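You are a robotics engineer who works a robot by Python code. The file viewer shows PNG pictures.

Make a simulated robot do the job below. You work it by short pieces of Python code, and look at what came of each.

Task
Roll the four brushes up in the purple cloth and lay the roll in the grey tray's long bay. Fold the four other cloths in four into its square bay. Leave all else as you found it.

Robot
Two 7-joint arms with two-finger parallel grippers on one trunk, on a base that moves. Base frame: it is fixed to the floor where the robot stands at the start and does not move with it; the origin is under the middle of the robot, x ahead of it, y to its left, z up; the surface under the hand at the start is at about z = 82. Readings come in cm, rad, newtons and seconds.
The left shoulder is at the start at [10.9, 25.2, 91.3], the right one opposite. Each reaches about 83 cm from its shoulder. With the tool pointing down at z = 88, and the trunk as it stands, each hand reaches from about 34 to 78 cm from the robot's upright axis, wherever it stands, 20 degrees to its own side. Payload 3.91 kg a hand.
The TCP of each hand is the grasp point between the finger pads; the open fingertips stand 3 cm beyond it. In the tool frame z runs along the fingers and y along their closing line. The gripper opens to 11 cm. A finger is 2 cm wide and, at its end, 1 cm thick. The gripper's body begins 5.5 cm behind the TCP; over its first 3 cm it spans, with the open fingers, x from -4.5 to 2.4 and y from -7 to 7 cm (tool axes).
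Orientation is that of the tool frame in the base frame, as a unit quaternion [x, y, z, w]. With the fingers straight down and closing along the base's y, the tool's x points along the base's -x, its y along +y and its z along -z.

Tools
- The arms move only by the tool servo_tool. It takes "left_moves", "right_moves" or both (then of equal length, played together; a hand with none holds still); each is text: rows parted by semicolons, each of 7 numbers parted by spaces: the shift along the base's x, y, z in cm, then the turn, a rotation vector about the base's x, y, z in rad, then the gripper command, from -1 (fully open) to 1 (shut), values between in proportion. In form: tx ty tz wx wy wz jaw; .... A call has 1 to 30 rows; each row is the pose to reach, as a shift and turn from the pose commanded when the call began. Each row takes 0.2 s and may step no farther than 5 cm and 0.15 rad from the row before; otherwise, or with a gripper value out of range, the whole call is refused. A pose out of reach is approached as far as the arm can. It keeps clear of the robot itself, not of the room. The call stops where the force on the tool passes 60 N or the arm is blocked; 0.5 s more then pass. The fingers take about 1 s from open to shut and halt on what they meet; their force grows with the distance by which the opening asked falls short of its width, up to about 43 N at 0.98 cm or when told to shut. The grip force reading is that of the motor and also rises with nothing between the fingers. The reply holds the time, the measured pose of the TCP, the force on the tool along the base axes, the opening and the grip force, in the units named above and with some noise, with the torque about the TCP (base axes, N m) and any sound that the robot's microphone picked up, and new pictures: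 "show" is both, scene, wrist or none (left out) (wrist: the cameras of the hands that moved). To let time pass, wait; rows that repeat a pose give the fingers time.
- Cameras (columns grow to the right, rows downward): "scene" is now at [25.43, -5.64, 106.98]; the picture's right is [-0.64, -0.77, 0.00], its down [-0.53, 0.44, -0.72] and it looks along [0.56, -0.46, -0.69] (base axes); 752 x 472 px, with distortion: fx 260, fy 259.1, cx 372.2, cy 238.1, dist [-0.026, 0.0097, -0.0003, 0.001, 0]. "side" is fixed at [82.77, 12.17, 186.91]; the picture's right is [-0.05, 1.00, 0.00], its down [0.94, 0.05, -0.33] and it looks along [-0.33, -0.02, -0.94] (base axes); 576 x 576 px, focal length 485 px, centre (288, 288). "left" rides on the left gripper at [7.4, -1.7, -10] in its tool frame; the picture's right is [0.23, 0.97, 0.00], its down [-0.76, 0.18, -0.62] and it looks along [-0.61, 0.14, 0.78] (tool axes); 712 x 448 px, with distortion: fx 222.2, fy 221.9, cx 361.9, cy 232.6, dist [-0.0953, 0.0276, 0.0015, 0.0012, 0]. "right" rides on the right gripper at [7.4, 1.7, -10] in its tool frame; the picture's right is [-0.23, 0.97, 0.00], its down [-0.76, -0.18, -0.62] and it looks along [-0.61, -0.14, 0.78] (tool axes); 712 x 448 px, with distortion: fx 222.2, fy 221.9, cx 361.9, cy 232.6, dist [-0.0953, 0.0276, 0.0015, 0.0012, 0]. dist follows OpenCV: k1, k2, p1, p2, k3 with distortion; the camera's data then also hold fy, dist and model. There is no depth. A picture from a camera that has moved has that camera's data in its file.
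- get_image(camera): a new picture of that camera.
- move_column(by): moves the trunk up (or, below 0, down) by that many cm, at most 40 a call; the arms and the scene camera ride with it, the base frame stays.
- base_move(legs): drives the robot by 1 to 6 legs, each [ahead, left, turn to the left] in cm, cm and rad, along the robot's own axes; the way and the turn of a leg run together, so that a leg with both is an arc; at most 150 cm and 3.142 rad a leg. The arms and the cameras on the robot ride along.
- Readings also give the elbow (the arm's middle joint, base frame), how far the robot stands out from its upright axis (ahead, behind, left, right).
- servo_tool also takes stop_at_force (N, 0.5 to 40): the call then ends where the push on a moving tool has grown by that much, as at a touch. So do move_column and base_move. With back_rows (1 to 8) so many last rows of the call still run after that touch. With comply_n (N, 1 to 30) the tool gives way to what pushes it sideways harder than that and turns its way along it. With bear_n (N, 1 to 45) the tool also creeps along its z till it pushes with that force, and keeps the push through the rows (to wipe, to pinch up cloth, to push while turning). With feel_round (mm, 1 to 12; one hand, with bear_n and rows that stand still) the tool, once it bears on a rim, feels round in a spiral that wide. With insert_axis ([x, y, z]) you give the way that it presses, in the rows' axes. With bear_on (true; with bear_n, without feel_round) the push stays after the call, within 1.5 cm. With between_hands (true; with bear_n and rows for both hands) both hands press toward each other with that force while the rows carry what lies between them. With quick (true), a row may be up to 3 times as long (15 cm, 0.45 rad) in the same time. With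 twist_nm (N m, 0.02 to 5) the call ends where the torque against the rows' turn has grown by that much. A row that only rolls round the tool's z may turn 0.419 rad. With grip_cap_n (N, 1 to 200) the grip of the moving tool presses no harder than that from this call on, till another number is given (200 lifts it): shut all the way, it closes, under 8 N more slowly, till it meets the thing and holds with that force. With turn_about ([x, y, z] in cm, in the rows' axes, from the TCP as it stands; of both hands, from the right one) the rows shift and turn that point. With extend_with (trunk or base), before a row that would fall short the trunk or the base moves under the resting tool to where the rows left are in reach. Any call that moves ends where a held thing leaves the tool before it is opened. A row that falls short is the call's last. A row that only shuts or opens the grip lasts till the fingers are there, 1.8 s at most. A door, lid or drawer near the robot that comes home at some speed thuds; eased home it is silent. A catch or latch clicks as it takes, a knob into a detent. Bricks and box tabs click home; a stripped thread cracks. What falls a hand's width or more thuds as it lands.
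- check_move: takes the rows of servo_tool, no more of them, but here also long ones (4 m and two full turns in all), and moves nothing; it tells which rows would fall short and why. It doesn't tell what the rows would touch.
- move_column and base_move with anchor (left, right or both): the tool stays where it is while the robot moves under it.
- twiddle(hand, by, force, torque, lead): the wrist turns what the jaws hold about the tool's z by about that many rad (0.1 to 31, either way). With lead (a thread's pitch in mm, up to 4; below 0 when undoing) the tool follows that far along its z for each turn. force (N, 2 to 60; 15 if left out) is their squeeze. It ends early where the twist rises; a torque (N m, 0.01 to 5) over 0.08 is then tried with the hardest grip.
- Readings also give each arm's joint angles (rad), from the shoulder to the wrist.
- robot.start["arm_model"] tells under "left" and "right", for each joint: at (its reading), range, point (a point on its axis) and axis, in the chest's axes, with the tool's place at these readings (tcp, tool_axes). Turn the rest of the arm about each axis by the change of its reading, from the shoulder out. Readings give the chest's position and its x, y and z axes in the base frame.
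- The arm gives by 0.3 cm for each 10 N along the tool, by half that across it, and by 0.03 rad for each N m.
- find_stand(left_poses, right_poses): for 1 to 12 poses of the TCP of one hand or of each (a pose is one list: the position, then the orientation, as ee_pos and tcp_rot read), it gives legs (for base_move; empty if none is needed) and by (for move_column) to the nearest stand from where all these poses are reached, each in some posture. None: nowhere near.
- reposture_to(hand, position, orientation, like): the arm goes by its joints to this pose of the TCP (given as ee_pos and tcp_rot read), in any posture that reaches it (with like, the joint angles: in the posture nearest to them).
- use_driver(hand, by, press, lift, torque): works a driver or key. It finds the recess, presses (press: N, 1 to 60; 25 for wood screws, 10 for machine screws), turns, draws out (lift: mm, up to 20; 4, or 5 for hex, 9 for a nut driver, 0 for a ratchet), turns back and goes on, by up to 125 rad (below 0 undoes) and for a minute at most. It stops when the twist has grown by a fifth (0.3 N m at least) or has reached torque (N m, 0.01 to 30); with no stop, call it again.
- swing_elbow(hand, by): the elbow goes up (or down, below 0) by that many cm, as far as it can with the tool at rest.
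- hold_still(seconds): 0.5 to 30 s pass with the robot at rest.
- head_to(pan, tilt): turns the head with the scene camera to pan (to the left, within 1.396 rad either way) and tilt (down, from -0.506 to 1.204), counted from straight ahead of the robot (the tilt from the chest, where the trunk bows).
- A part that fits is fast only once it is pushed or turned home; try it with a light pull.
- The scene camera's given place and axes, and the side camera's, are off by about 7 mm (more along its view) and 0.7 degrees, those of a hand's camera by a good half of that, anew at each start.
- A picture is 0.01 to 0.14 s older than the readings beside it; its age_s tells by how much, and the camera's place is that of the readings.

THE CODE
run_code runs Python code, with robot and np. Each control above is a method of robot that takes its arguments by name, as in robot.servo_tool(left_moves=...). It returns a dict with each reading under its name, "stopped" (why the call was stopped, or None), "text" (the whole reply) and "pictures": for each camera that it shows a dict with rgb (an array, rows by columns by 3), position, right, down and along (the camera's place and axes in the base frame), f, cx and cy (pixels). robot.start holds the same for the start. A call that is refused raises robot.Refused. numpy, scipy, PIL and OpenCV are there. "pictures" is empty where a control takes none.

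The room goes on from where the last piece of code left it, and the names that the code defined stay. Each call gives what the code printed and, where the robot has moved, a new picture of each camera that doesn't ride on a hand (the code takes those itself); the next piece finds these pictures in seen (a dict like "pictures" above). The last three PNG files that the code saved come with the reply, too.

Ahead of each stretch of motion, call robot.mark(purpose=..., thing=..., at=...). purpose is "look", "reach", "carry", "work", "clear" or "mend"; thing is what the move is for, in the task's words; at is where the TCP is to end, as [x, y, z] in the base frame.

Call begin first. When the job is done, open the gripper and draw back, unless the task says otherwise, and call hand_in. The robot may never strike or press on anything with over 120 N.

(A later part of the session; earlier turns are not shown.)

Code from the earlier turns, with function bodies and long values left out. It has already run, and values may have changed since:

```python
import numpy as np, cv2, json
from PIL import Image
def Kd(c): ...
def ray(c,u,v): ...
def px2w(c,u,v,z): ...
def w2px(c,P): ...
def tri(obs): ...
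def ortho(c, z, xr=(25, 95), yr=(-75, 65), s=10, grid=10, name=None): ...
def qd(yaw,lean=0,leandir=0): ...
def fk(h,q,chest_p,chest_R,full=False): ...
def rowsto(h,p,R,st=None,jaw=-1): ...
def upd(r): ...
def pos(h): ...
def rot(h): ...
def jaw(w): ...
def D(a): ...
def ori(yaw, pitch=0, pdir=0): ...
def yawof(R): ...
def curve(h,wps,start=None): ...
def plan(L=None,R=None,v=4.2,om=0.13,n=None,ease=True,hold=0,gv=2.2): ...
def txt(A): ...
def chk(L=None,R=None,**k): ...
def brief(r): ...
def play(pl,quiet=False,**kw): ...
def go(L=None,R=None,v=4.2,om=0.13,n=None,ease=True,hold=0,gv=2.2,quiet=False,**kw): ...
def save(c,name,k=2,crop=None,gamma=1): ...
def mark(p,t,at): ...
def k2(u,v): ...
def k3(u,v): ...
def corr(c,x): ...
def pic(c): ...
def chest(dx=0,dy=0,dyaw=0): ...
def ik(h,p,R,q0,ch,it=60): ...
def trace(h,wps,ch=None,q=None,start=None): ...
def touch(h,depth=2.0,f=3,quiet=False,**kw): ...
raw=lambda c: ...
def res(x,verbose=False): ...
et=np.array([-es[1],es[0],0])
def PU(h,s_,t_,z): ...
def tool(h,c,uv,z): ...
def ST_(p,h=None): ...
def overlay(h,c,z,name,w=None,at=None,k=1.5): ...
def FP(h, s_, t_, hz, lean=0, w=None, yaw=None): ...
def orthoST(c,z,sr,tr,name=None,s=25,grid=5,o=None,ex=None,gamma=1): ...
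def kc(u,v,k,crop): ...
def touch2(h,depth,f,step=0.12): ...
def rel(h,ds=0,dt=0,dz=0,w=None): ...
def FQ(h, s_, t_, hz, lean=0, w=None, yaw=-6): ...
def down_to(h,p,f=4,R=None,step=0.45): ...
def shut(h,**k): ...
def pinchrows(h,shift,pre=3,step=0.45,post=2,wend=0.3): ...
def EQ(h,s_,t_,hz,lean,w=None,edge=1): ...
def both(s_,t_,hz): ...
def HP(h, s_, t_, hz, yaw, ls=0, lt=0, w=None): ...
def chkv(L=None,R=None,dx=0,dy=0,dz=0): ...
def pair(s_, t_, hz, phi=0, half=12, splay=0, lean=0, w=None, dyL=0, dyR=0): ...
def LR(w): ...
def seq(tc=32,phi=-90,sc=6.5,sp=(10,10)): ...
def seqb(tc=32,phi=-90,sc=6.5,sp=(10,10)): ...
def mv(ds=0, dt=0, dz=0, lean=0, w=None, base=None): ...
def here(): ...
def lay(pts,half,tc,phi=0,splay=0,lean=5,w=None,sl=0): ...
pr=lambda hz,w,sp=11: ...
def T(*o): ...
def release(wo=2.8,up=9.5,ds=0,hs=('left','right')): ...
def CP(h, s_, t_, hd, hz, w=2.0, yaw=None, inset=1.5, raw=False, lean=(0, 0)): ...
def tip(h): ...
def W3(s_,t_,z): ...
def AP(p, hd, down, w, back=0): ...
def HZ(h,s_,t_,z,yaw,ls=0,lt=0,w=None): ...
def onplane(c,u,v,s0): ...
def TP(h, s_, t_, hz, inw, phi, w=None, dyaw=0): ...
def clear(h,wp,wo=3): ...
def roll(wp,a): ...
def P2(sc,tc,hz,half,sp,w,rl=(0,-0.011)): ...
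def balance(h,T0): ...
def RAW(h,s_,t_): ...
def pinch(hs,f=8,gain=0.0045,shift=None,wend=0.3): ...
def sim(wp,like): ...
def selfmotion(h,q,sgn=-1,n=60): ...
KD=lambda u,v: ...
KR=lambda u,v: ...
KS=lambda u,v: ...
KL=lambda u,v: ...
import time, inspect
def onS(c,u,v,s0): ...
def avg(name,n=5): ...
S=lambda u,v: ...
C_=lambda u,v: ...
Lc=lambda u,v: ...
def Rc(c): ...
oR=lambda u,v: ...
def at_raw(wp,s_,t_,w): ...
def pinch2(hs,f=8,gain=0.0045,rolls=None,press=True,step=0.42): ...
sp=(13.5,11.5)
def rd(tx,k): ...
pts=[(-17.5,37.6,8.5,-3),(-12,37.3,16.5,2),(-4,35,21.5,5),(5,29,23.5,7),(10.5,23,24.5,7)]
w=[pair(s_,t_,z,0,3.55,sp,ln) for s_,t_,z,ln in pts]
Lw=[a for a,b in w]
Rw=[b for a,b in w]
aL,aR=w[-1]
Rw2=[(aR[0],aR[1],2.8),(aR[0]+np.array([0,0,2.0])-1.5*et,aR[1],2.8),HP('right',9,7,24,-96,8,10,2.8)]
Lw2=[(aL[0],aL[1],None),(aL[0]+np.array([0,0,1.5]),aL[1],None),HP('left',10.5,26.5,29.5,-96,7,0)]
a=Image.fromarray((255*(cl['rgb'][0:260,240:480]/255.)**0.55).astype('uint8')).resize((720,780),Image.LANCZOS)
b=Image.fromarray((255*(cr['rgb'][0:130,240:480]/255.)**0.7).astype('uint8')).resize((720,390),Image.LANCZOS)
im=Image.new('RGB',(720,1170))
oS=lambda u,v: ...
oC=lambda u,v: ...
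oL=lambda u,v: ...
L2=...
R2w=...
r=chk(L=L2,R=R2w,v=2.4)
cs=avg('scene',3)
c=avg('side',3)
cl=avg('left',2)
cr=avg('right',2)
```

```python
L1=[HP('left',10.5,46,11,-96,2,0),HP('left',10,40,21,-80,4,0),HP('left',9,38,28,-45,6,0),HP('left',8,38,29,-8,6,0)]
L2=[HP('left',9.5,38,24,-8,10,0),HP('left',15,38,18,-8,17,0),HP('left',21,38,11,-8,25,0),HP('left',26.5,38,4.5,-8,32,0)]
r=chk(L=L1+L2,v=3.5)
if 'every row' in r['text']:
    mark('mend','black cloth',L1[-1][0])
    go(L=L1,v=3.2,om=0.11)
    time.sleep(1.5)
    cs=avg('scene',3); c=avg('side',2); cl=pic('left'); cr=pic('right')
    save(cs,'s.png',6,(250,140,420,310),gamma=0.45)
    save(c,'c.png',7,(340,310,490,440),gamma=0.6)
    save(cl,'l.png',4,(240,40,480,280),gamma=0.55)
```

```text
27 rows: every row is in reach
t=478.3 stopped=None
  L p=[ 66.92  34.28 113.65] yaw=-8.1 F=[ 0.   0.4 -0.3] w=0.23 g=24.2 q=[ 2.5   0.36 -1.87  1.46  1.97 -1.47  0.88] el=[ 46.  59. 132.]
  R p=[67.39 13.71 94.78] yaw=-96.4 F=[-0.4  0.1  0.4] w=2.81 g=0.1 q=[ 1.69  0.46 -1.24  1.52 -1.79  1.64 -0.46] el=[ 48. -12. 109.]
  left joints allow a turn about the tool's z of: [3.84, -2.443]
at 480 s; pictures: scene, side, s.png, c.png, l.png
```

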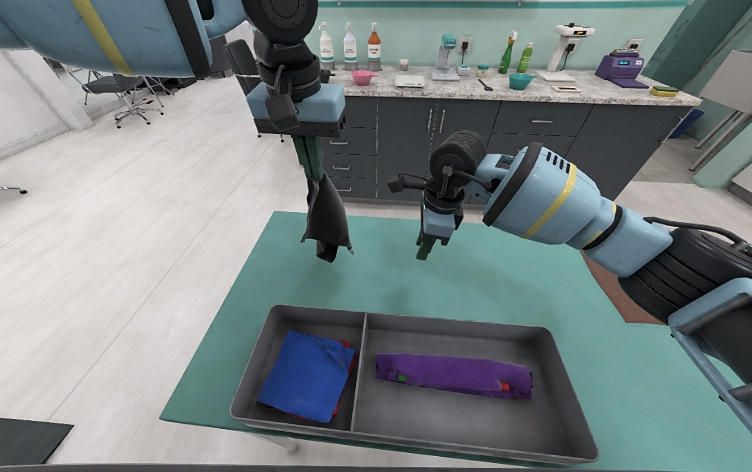

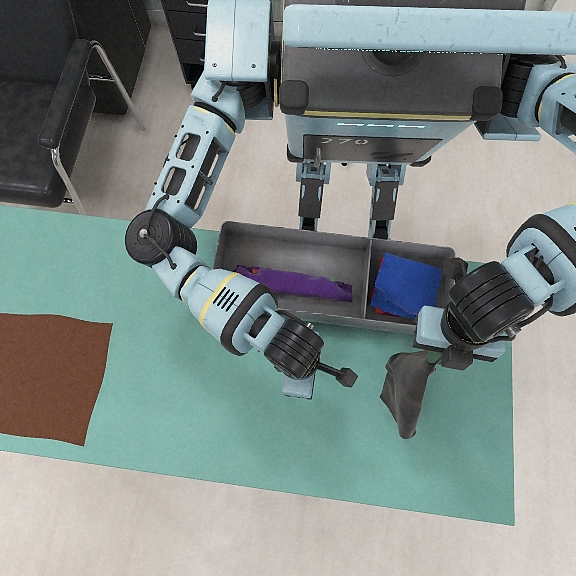

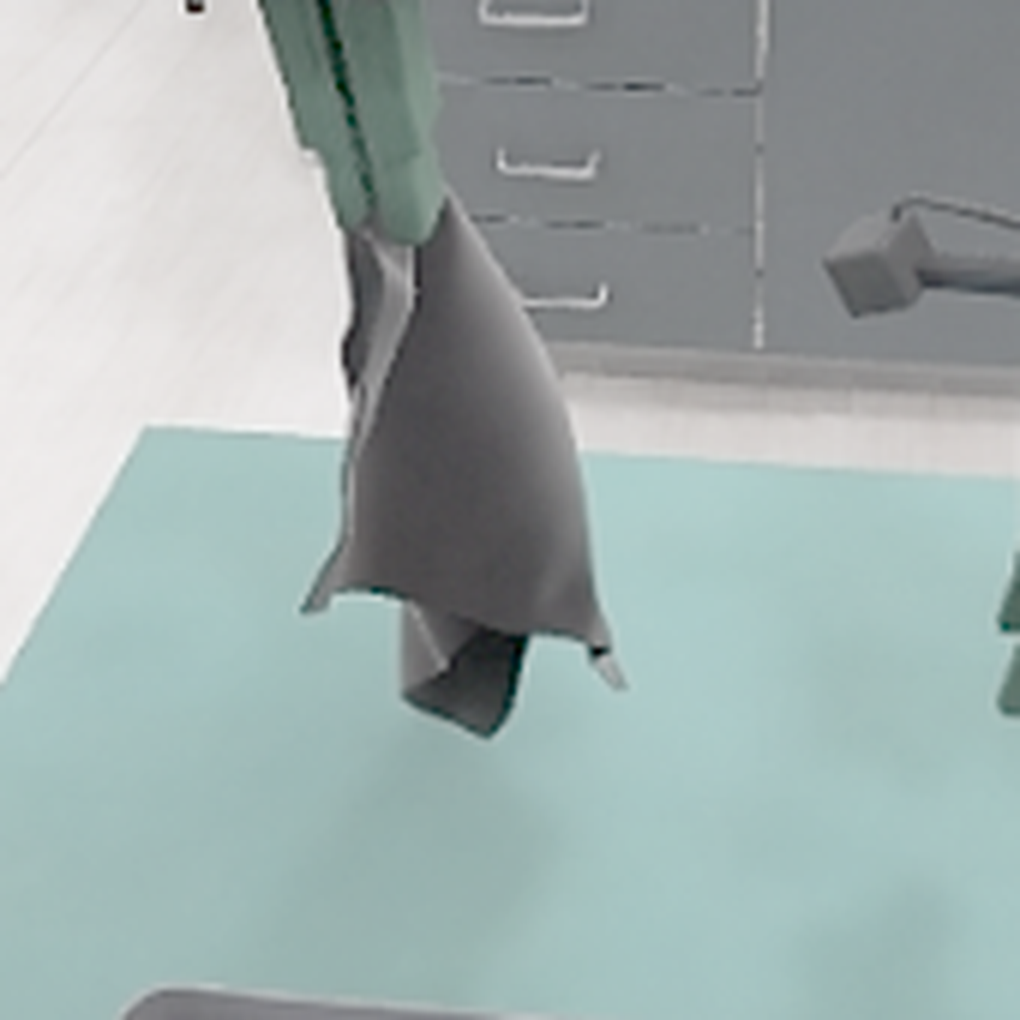

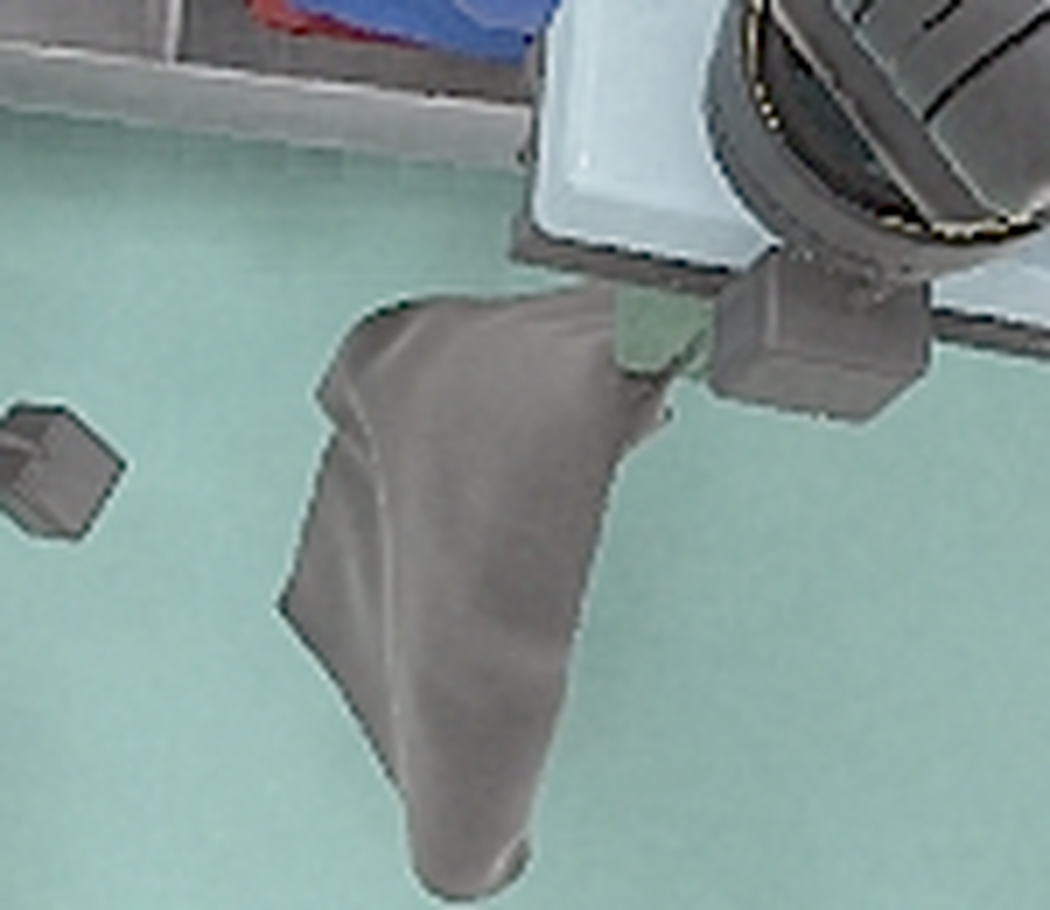

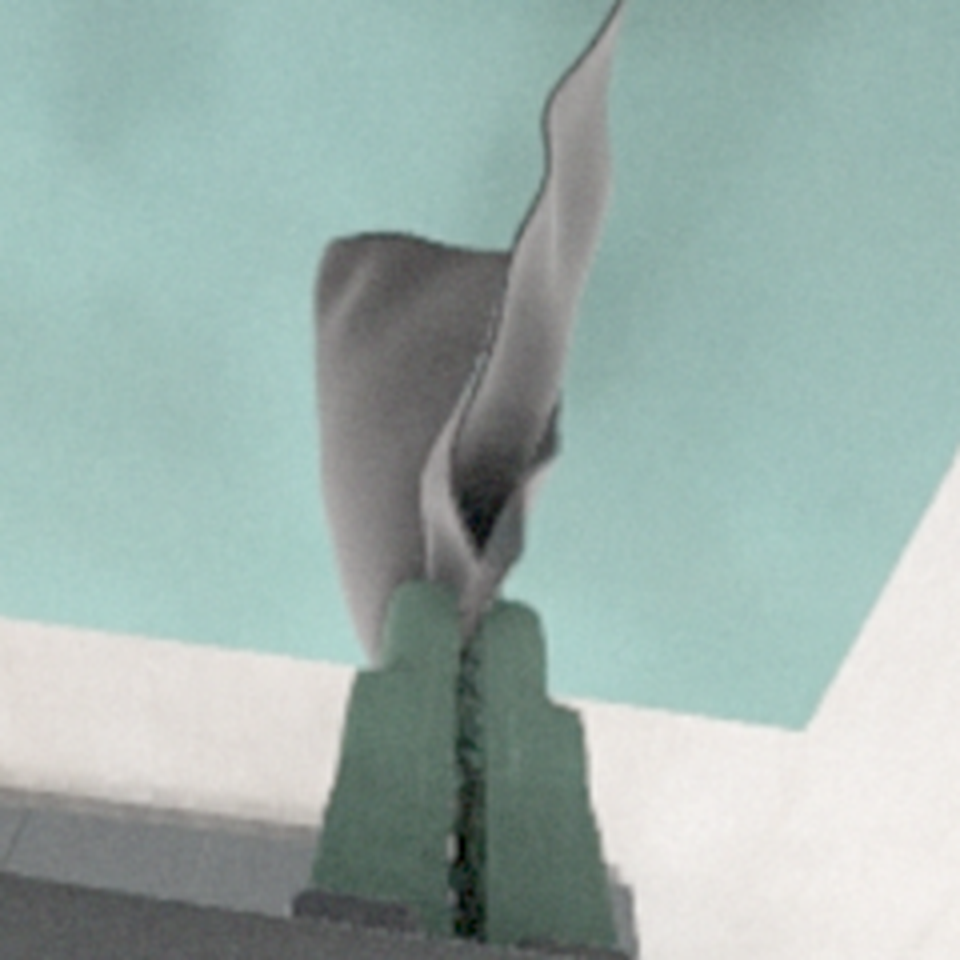

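```python
cs=avg('scene',3); c=avg('side',3)
save(cs,'s.png',6,(250,140,420,310),gamma=0.45)
save(c,'c.png',7,(340,310,490,440),gamma=0.6)
oS=lambda u,v:(cs,250+u/6,140+v/6); oC=lambda u,v:(c,340+u/7,310+v/7)
for nm,ob in[('C4',[oS(625,688),oC(280,605)]),('edge',[oS(605,645),oC(320,395)])]:
    p,e=tri(ob); print(nm,ST_(p).round(1),e)
for z in(84,86,88): print(z,[ST_(px2w(*oS(*q),z))[:2].round(1).tolist() for q in[(625,688),(490,735),(405,695),(445,672),(525,635)]])
```

```text
C4 [11.8 33.9 87.4] [0.03, 0.03]
edge [ 7.2 33.3 95. ] [0.11, 0.11]
84 [[14.6, 34.6], [11.5, 39.6], [13.2, 43.6], [14.7, 42.3], [17.1, 39.3]]
86 [[12.9, 34.2], [10.0, 39.0], [11.6, 42.9], [13.0, 41.6], [15.3, 38.8]]
88 [[11.3, 33.8], [8.4, 38.5], [10.0, 42.1], [11.3, 40.9], [13.6, 38.2]]
at 481 s; pictures: s.png, c.png
```

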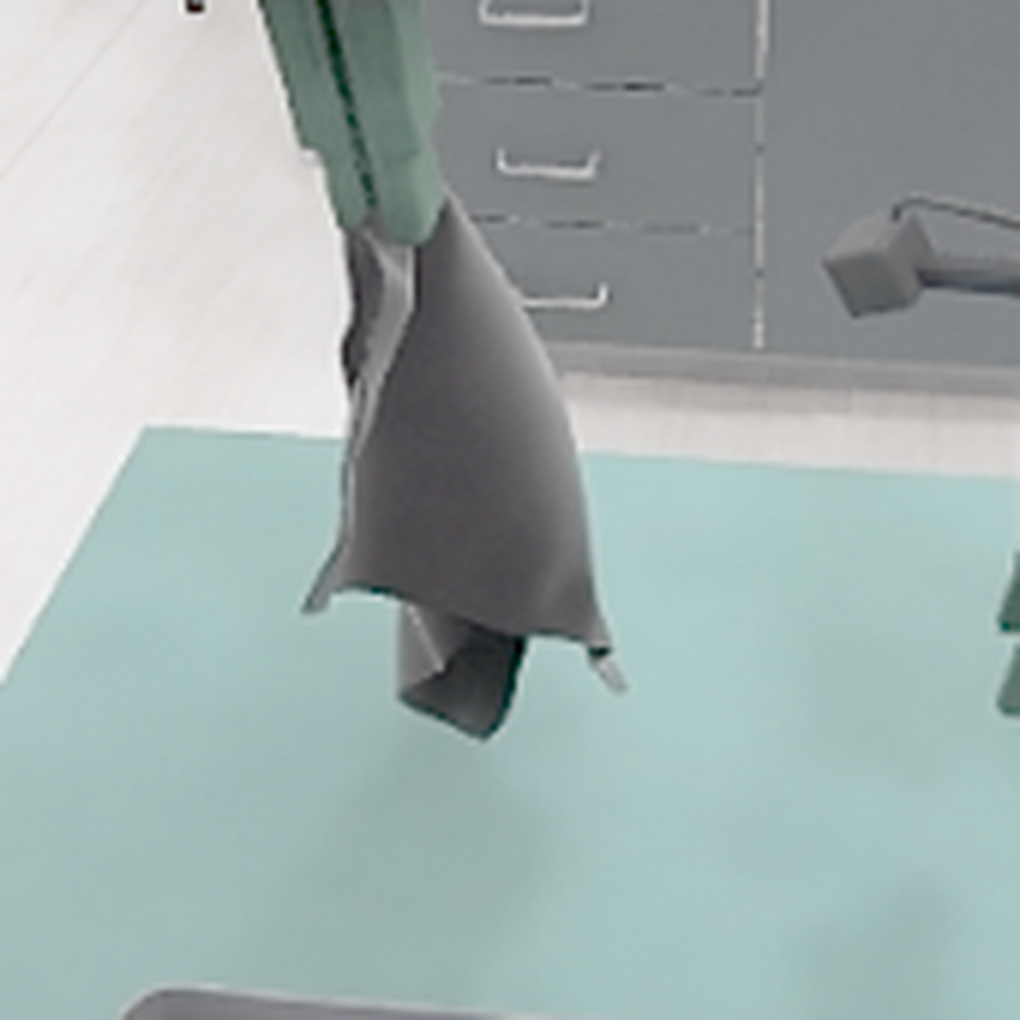

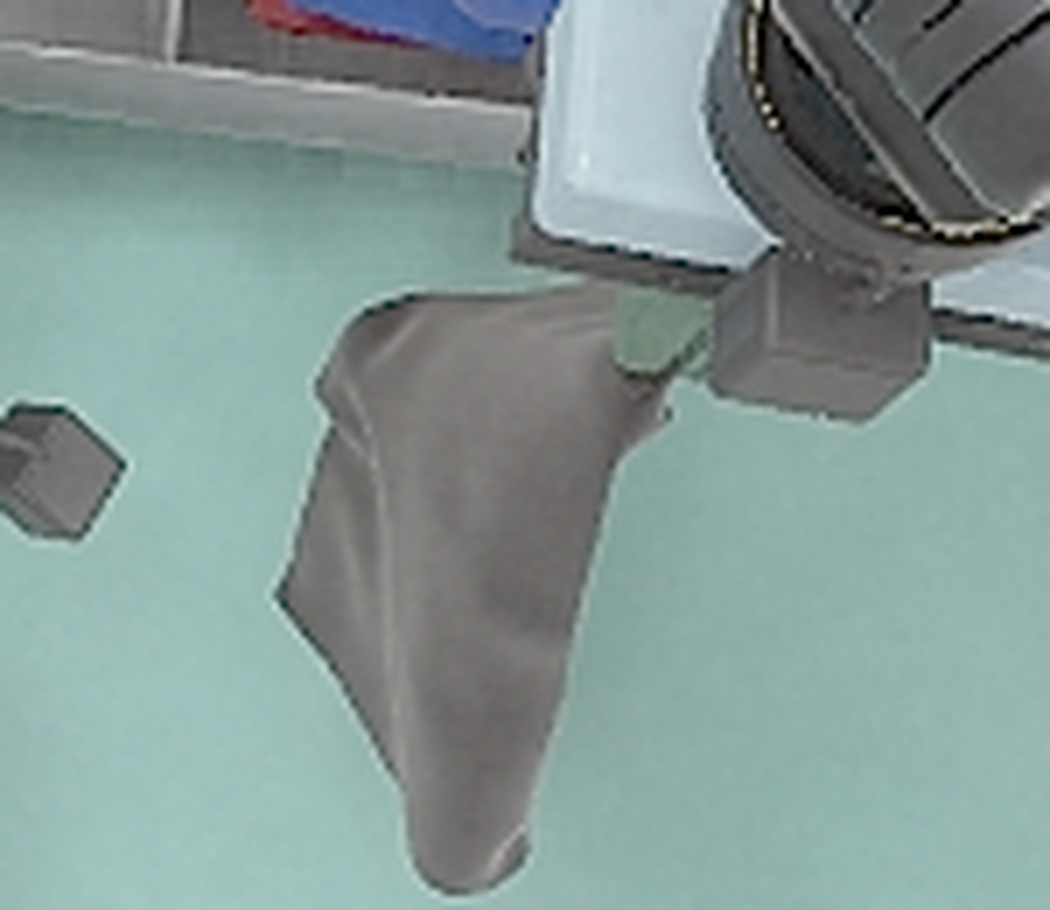

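```python
L2=[HP('left',8,37.5,24.5,-8,6,0),HP('left',8,38.8,22.3,-8,6,0),HP('left',8,43.5,17.6,-10,4,0),HP('left',8,48,13,-14,2,0)]
R2w=[HP('right',10.5,19,10,-96,0,7,2.8),HP('right',10.5,19.3,10,-96,0,7,2.8),HP('right',10.8,21.5,9.3,-96,0,7,2.8),HP('right',11,25,8,-96,0,6,2.8)]
r=chk(L=L2,R=R2w,v=2.2)
mark('mend','black cloth',L2[-1][0])
go(L=L2,R=R2w,v=2.2)
cs=avg('scene',3); c=avg('side',3); cl=avg('left',2); cr=avg('right',2)
orthoST(c,82,(-3,27),(22,56),'a.png',s=28,gamma=0.55)
save(cs,'s.png',8,(265,200,400,320),gamma=0.45)
save(cr,'r.png',1.5,gamma=0.6)
```

```text
11 rows: every row is in reach
t=483.8 stopped=None
  L p=[68.21 44.17 97.61] yaw=-13.8 F=[0.3 0.2 0. ] w=0.23 g=23.7 q=[ 2.26  0.56 -2.01  1.55  1.8  -1.28  0.67] el=[ 47.  66. 124.]
  R p=[68.44 19.69 92.74] yaw=-95.9 F=[-0.4  0.   0.3] w=2.81 g=0.1 q=[ 1.69  0.28 -1.29  1.36 -1.84  1.61 -0.45] el=[ 50.  -7. 109.]
  left joints allow a turn about the tool's z of: [3.665, -2.443]
  right joints allow a turn about the tool's z of: [3.665, -2.443]
at 484 s; pictures: scene, side, a.png, s.png, r.png
```

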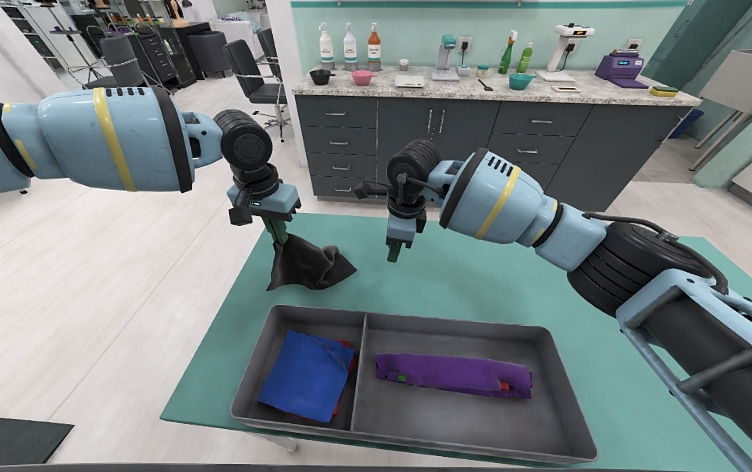

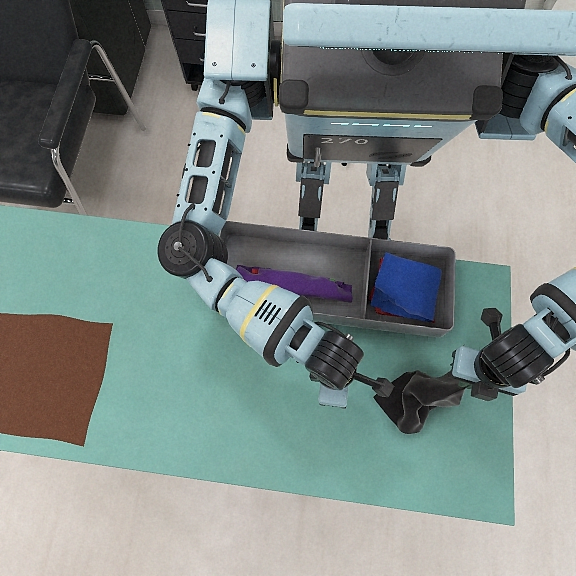

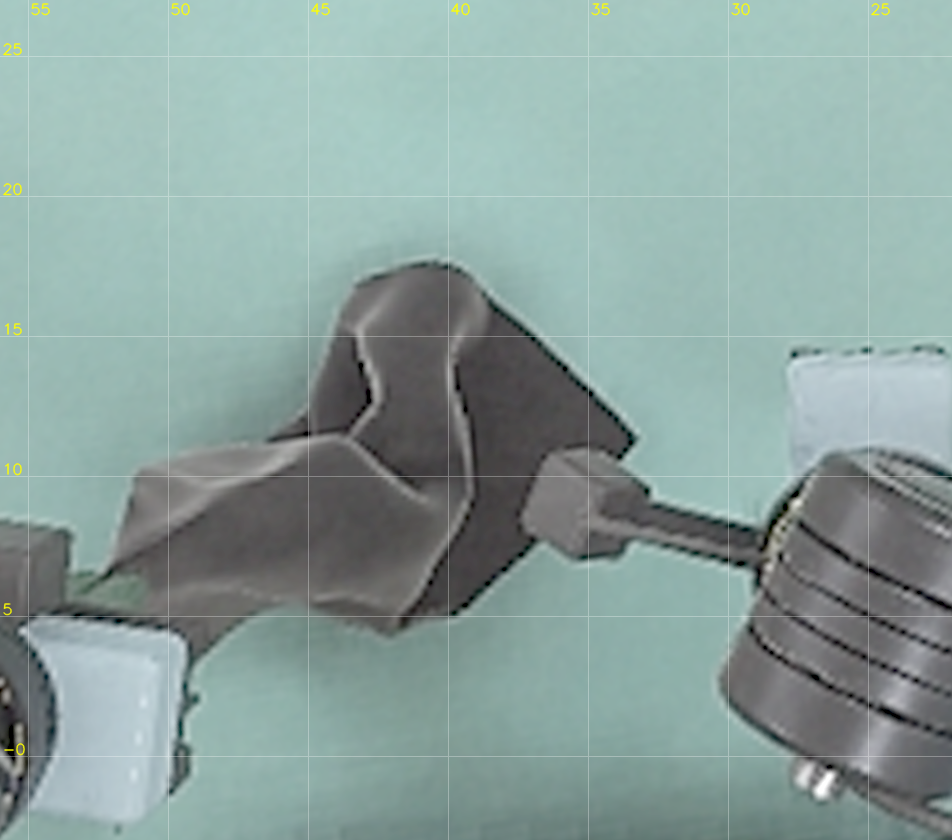

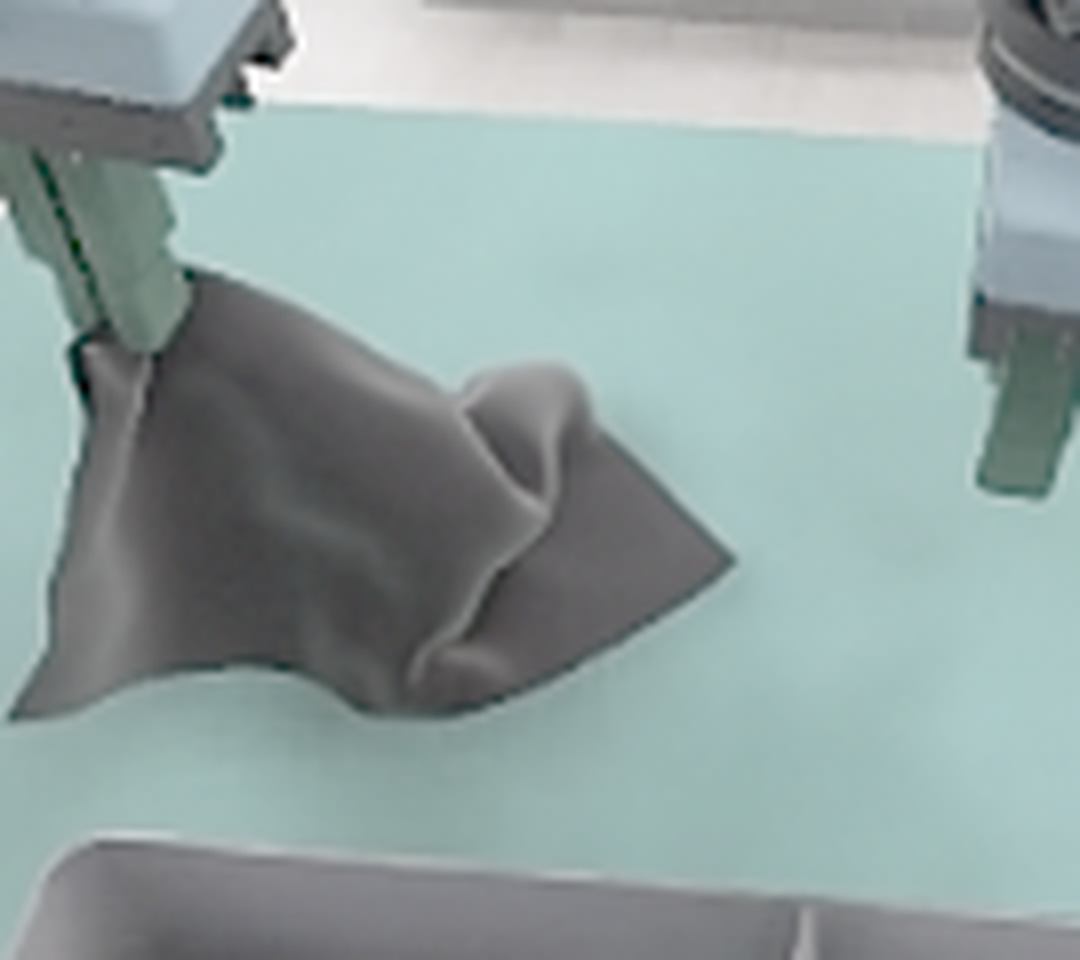

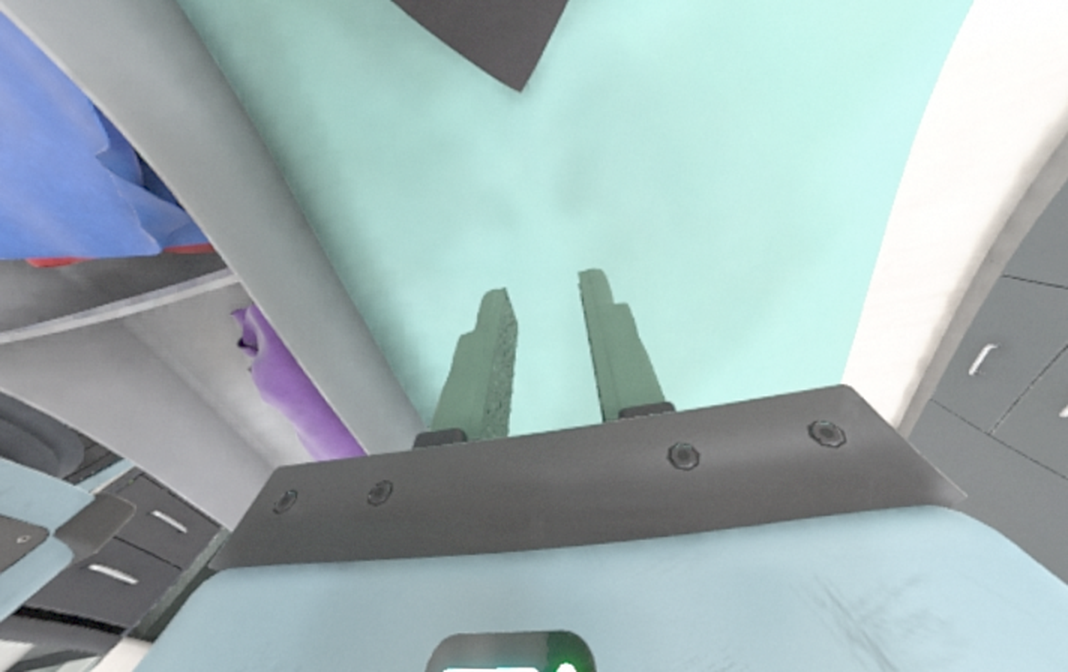

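```python
Lw=[HP('left',8,49.8,12.2,-30,2,0),HP('left',8,51,11.5,-45,2,0)]
Rw=[HP('right',10.6,31,6.3,-122,0,4,2.8),HP('right',10.3,35.9,3,-141,0,0,2.8)]
r=chk(L=Lw+[Lw[-1]],R=Rw+[HP('right',10.3,36.2,0,-141,0,0,2.8)],v=3)
if 'every row' in r['text']:
    mark('mend','black cloth',Rw[-1][0])
    go(L=Lw,R=Rw,v=3)
    cr=avg('right',3)
    orthoST(cr,81.9,(0,22),(27,47),'b.png',s=44,gamma=0.6,grid=2)
    save(cr,'r.png',1.5,gamma=0.6)
    print(ST_(tip('right')))
```

```text
9 rows: every row is in reach
t=486.3 stopped=None
  L p=[68.41 47.23 96.23] yaw=-45.3 F=[ 0.   0.3 -0.1] w=0.23 g=23.9 q=[ 2.22  0.63 -1.99  1.55  1.75 -1.28  0.07] el=[ 46.  68. 123.]
  R p=[68.9  30.92 87.79] yaw=-140.8 F=[-0.3  0.   0.5] w=2.81 g=0.0 q=[ 1.67 -0.13 -1.34  0.89 -1.98  1.58  0.29] el=[ 49.   7. 108.]
  left joints allow a turn about the tool's z of: [2.967, -2.967]
  right joints allow a turn about the tool's z of: [2.793, -3.316]
[ 9.93 35.66 84.79]
at 486 s; pictures: scene, side, b.png, r.png
```

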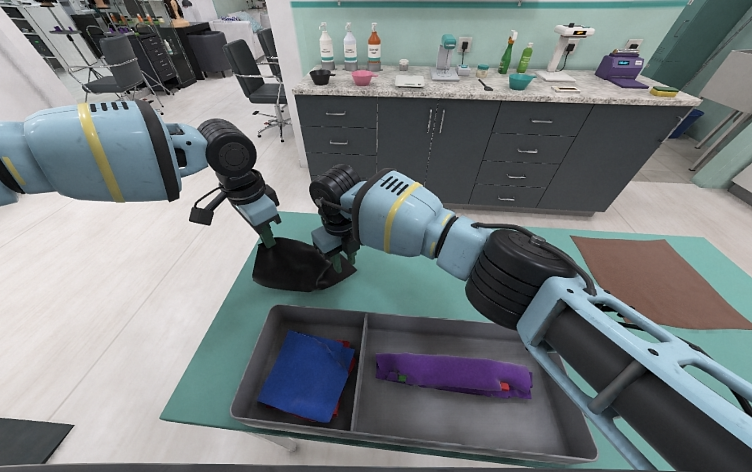

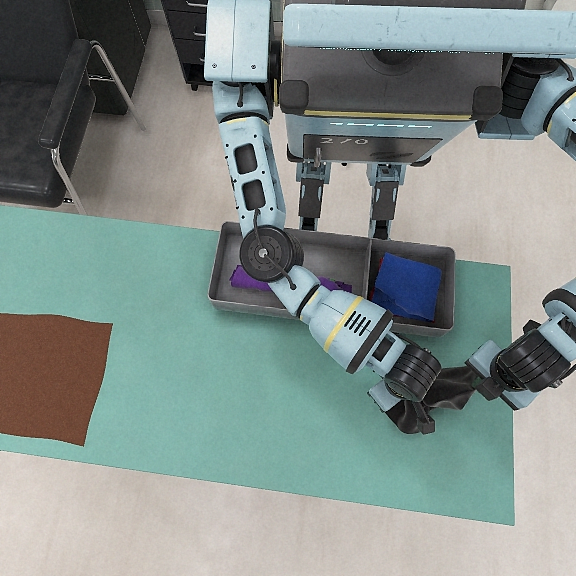

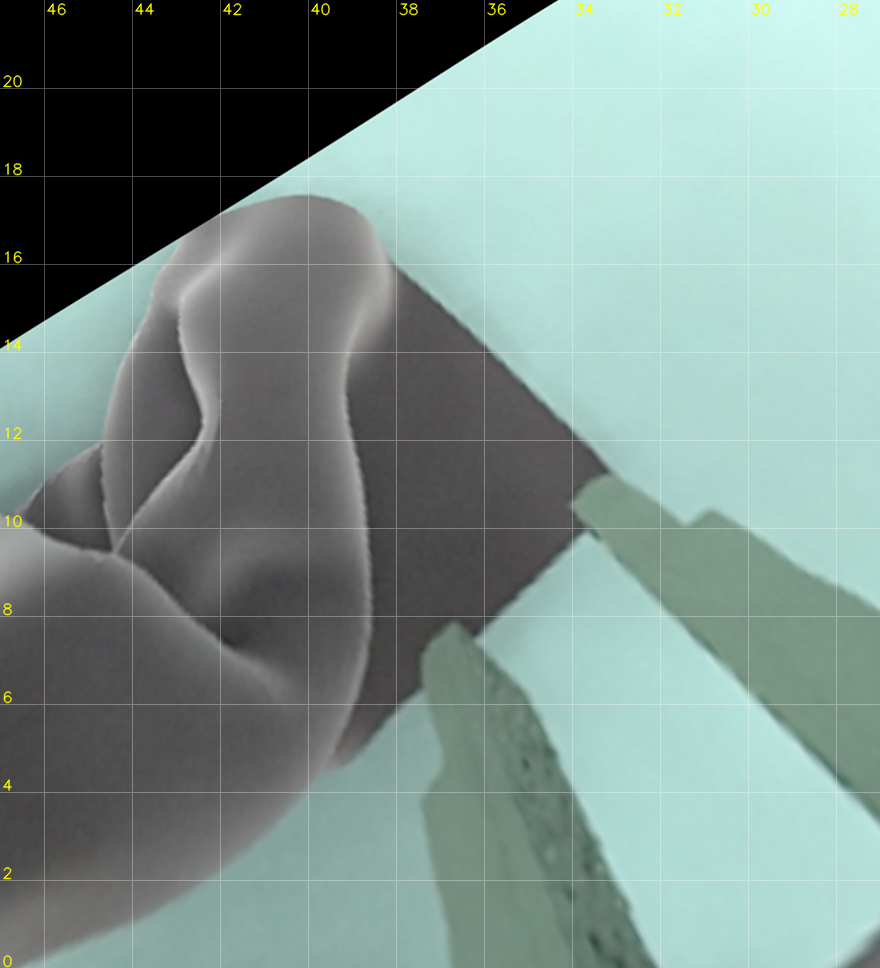

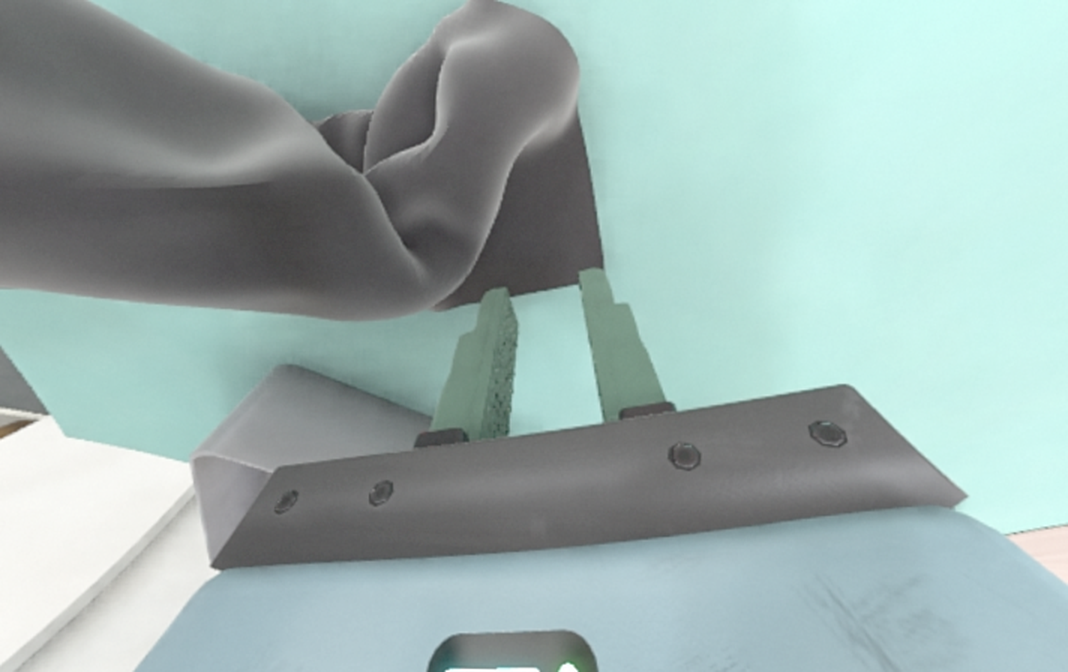

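```python
s_,t_=RAW('right',10.15,35.7)
mark('mend','black cloth',HP('right',s_,t_,0,-141)[0])
go(R=[HP('right',s_,t_,0.7,-141,0,0,2.4)],v=2,quiet=True)
pinch2(['right'])
cr=pic('right'); save(cr,'r.png',1.5,gamma=0.6)
```

```text
right F [-0.4, 0.1, 6.7] load centre 0.45 roll 0.003
t=490.9 stopped=None
  L p=[68.37 47.22 96.25] yaw=-45.2 F=[0.1 0.2 0.1] w=0.23 g=23.8 q=[ 2.22  0.63 -1.99  1.55  1.75 -1.28  0.07] el=[ 46.  68. 123.]
  R p=[69.22 31.   84.83] yaw=-140.8 F=[-0.2  0.   8.2] w=0.15 g=23.5 q=[ 1.64 -0.16 -1.36  0.79 -1.99  1.52  0.25] el=[ 49.   8. 107.]
  left_mean force: [0.13, 0.36, -0.02]
  right_mean force: [-0.49, 0.26, 7.94]
  right joints allow a turn about the tool's z of: [2.793, -3.142]
at 491 s; pictures: scene, side, r.png
```

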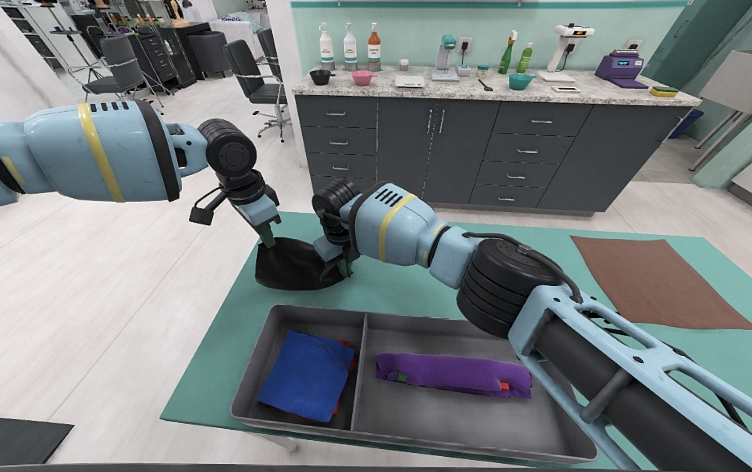

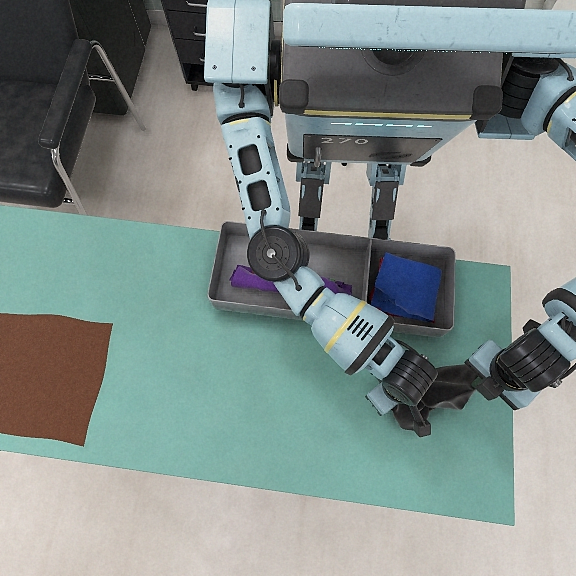

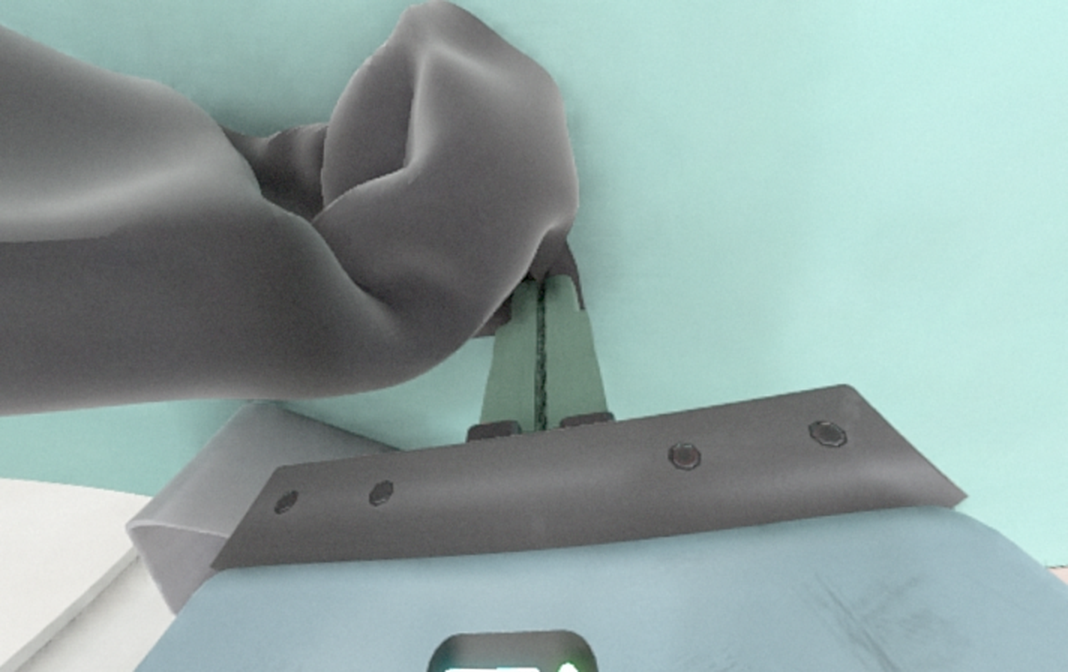

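```python
Lw=[HP('left',9,50.2,14,-52,3,0),HP('left',12.5,48.8,20,-60,6,0),HP('left',15.5,47.8,25,-66,9,0)]
Rw=[HP('right',11.5,34,6.5,-144,2,0),HP('right',14,30.5,17,-151,6,2),HP('right',15.5,28.6,25,-156,9,3)]
Lw3=[HP('left',14.5,47.8,21.5,-66,8,0),HP('left',5,47.8,12.5,-66,3,0)]
Rw3=[HP('right',14.5,28.6,21.5,-156,8,3),HP('right',5,28.6,12.5,-156,3,3)]
r=chk(L=Lw+Lw3,R=Rw+Rw3,v=3)
if 'every row' in r['text']:
    mark('mend','black cloth',Rw[-1][0])
    go(L=Lw,R=Rw,v=3)
    time.sleep(0.8)
    cs=avg('scene',3); c=avg('side',2); cl=pic('left'); cr=pic('right')
    save(cs,'s.png',6,(250,150,420,300),gamma=0.45)
    save(c,'c.png',6,(330,340,510,460),gamma=0.6)
    save(cr,'r.png',1.5,gamma=0.6)
```

```text
16 rows: every row is in reach
t=493.6 stopped=None
  L p=[ 75.3   43.3  109.55] yaw=-66.3 F=[-0.4  0.4 -0.2] w=0.23 g=23.1 q=[ 2.33  0.44 -1.84  1.22  1.82 -1.45 -0.42] el=[ 48.  62. 127.]
  R p=[ 72.81  22.85 109.4 ] yaw=-155.7 F=[-0.6  0.1  0. ] w=0.15 g=22.8 q=[ 1.97  0.1  -1.17  1.13 -1.88  1.81  0.55] el=[ 51.  -1. 118.]
  left joints allow a turn about the tool's z of: [2.618, -3.665]
  right joints allow a turn about the tool's z of: [2.443, -3.491]
at 494 s; pictures: scene, side, s.png, c.png, r.png
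```

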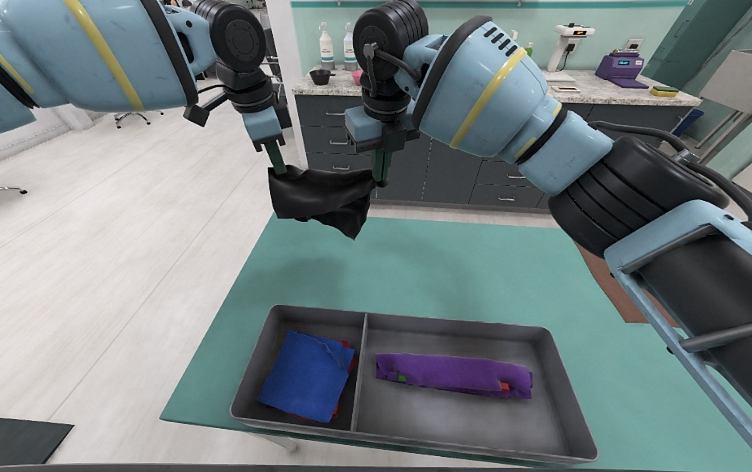

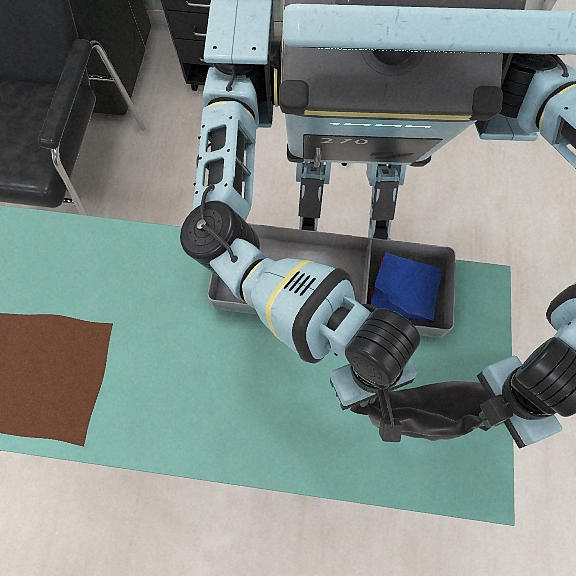

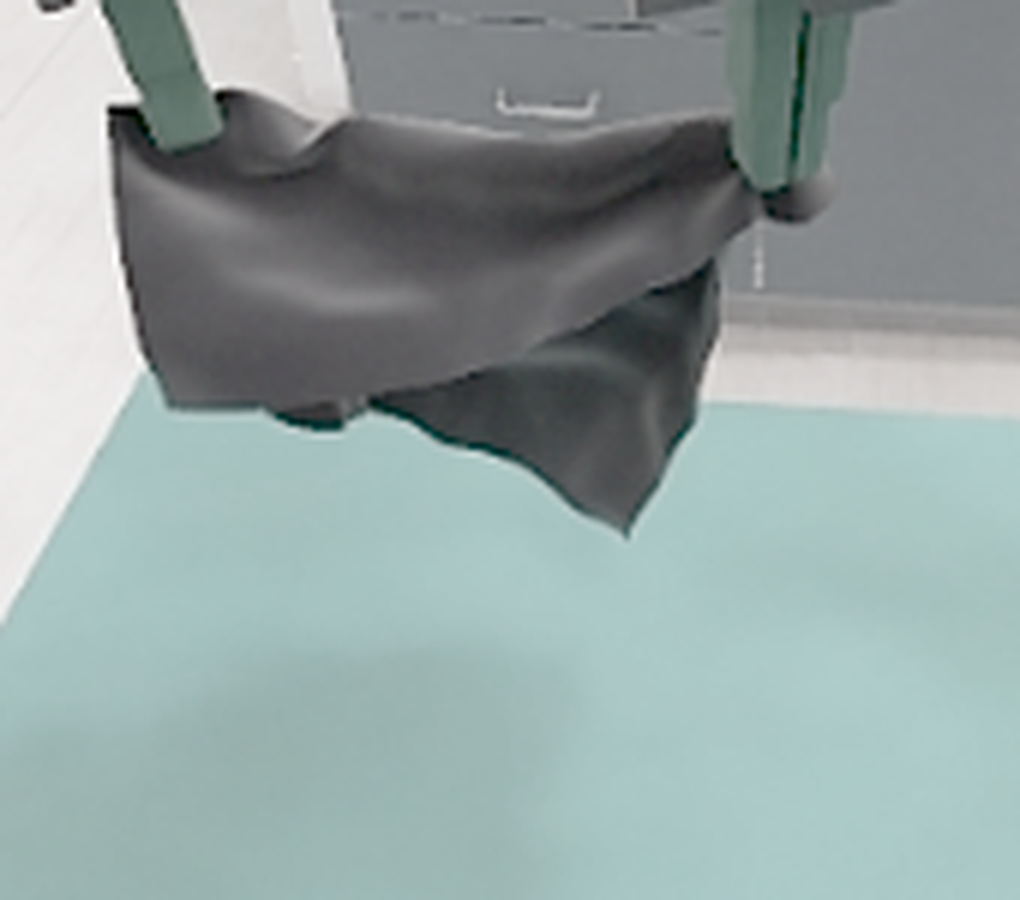

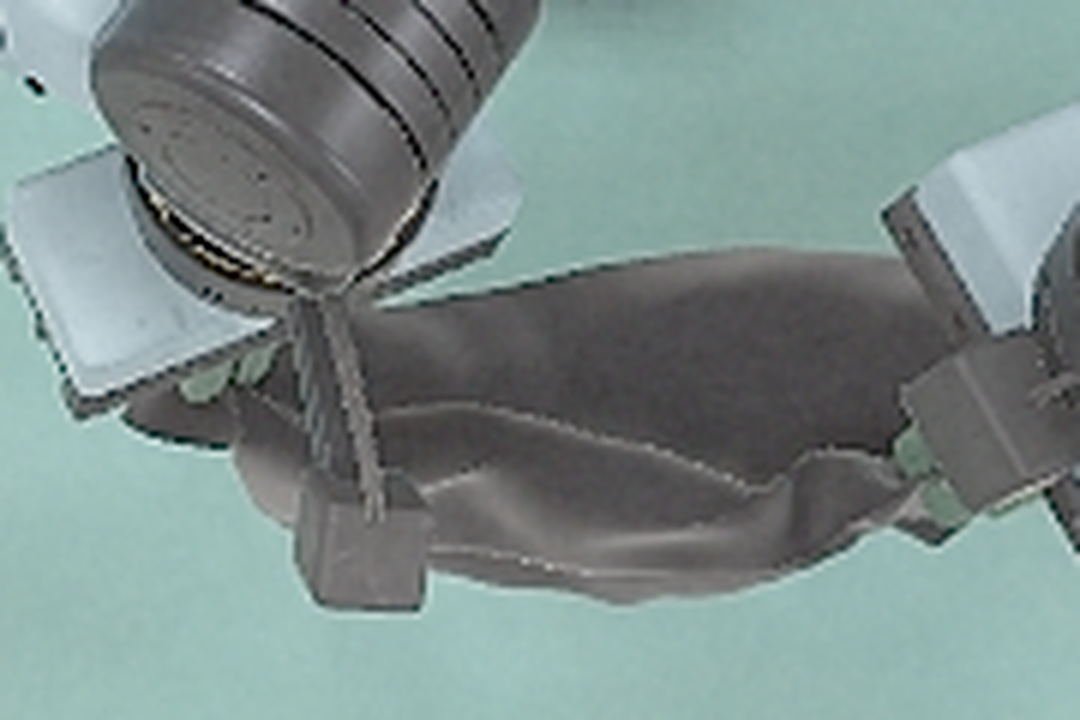

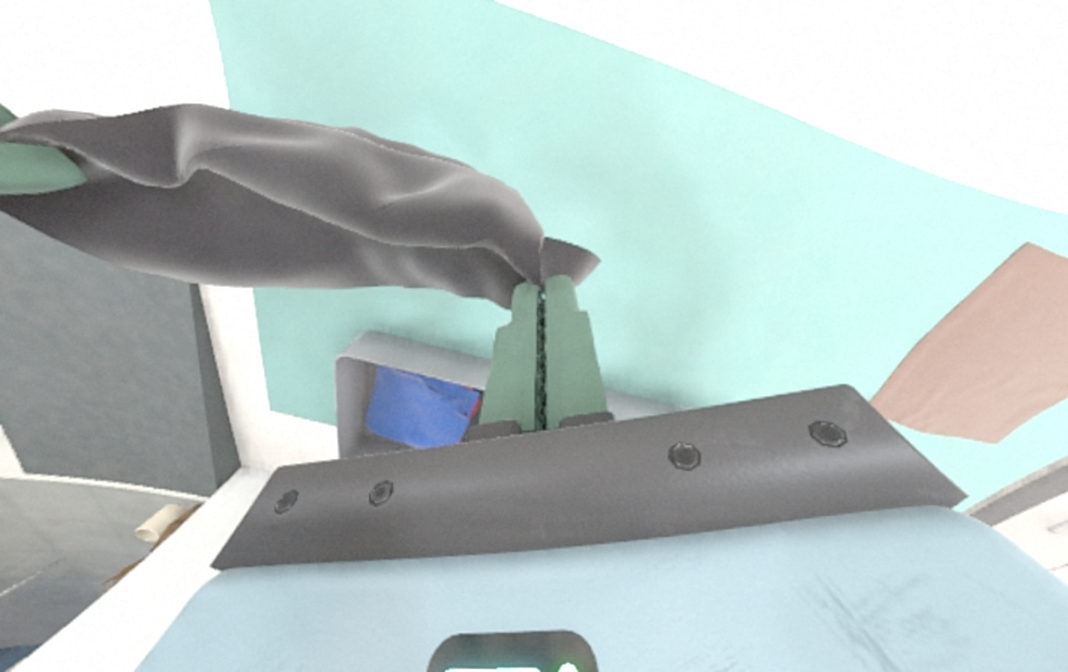

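```python
for s0 in(15,17,19): print(onplane(cs,250+628/6,150+537/6,s0),onplane(cs,250+168/6,150+405/6,s0))
cor=onplane(cs,250+628/6,150+537/6,17); hc=cor[2]-81.7; print('corner hz',hc)
h0=25-hc
def two(s_,hz,ln): return HP('left',s_,48.2,hz,-66,ln,0),HP('right',s_,28.6,hz,-156,ln,3)
w=[two(15.5,h0+0.5,9),two(13.6,h0-2.3,8),two(9.5,h0-6.2,5),two(5.5,h0-9.8,3)]
r=chk(**LR(w),v=2.3)
if 'every row' in r['text']:
    mark('mend','black cloth',w[-1][0][0])
    go(**LR(w),v=2.3)
    cs=avg('scene',3); c=avg('side',3); cl=pic('left'); cr=pic('right')
    orthoST(c,82,(-3,27),(22,56),'a.png',s=28,gamma=0.55)
    save(cl,'l.png',1.5,gamma=0.6)
    save(cr,'r.png',1.5,gamma=0.6)
```

```text
[15.  34.2 89.2] [15.  51.8 94.5]
[17.  34.7 87. ] [17.  53.  92.6]
[19.  35.1 84.9] [19.  54.3 90.7]
corner hz 5.299999999999997
10 rows: every row is in reach
t=497.6 stopped=None
  L p=[65.64 44.7  94.58] yaw=-65.9 F=[0.3 0.3 0.3] w=0.23 g=23.9 q=[ 2.2   0.64 -1.99  1.69  1.68 -1.24 -0.15] el=[ 46.  68. 122.]
  R p=[63.15 24.09 94.62] yaw=-156.4 F=[-0.3  0.2  0.2] w=0.15 g=22.7 q=[ 1.65  0.21 -1.24  1.55 -1.94  1.75  0.83] el=[ 50.  -4. 107.]
  left joints allow a turn about the tool's z of: [2.793, -3.142]
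  right joints allow a turn about the tool's z of: [2.269, -3.84]
at 498 s; pictures: scene, side, a.png, l.png, r.png
```

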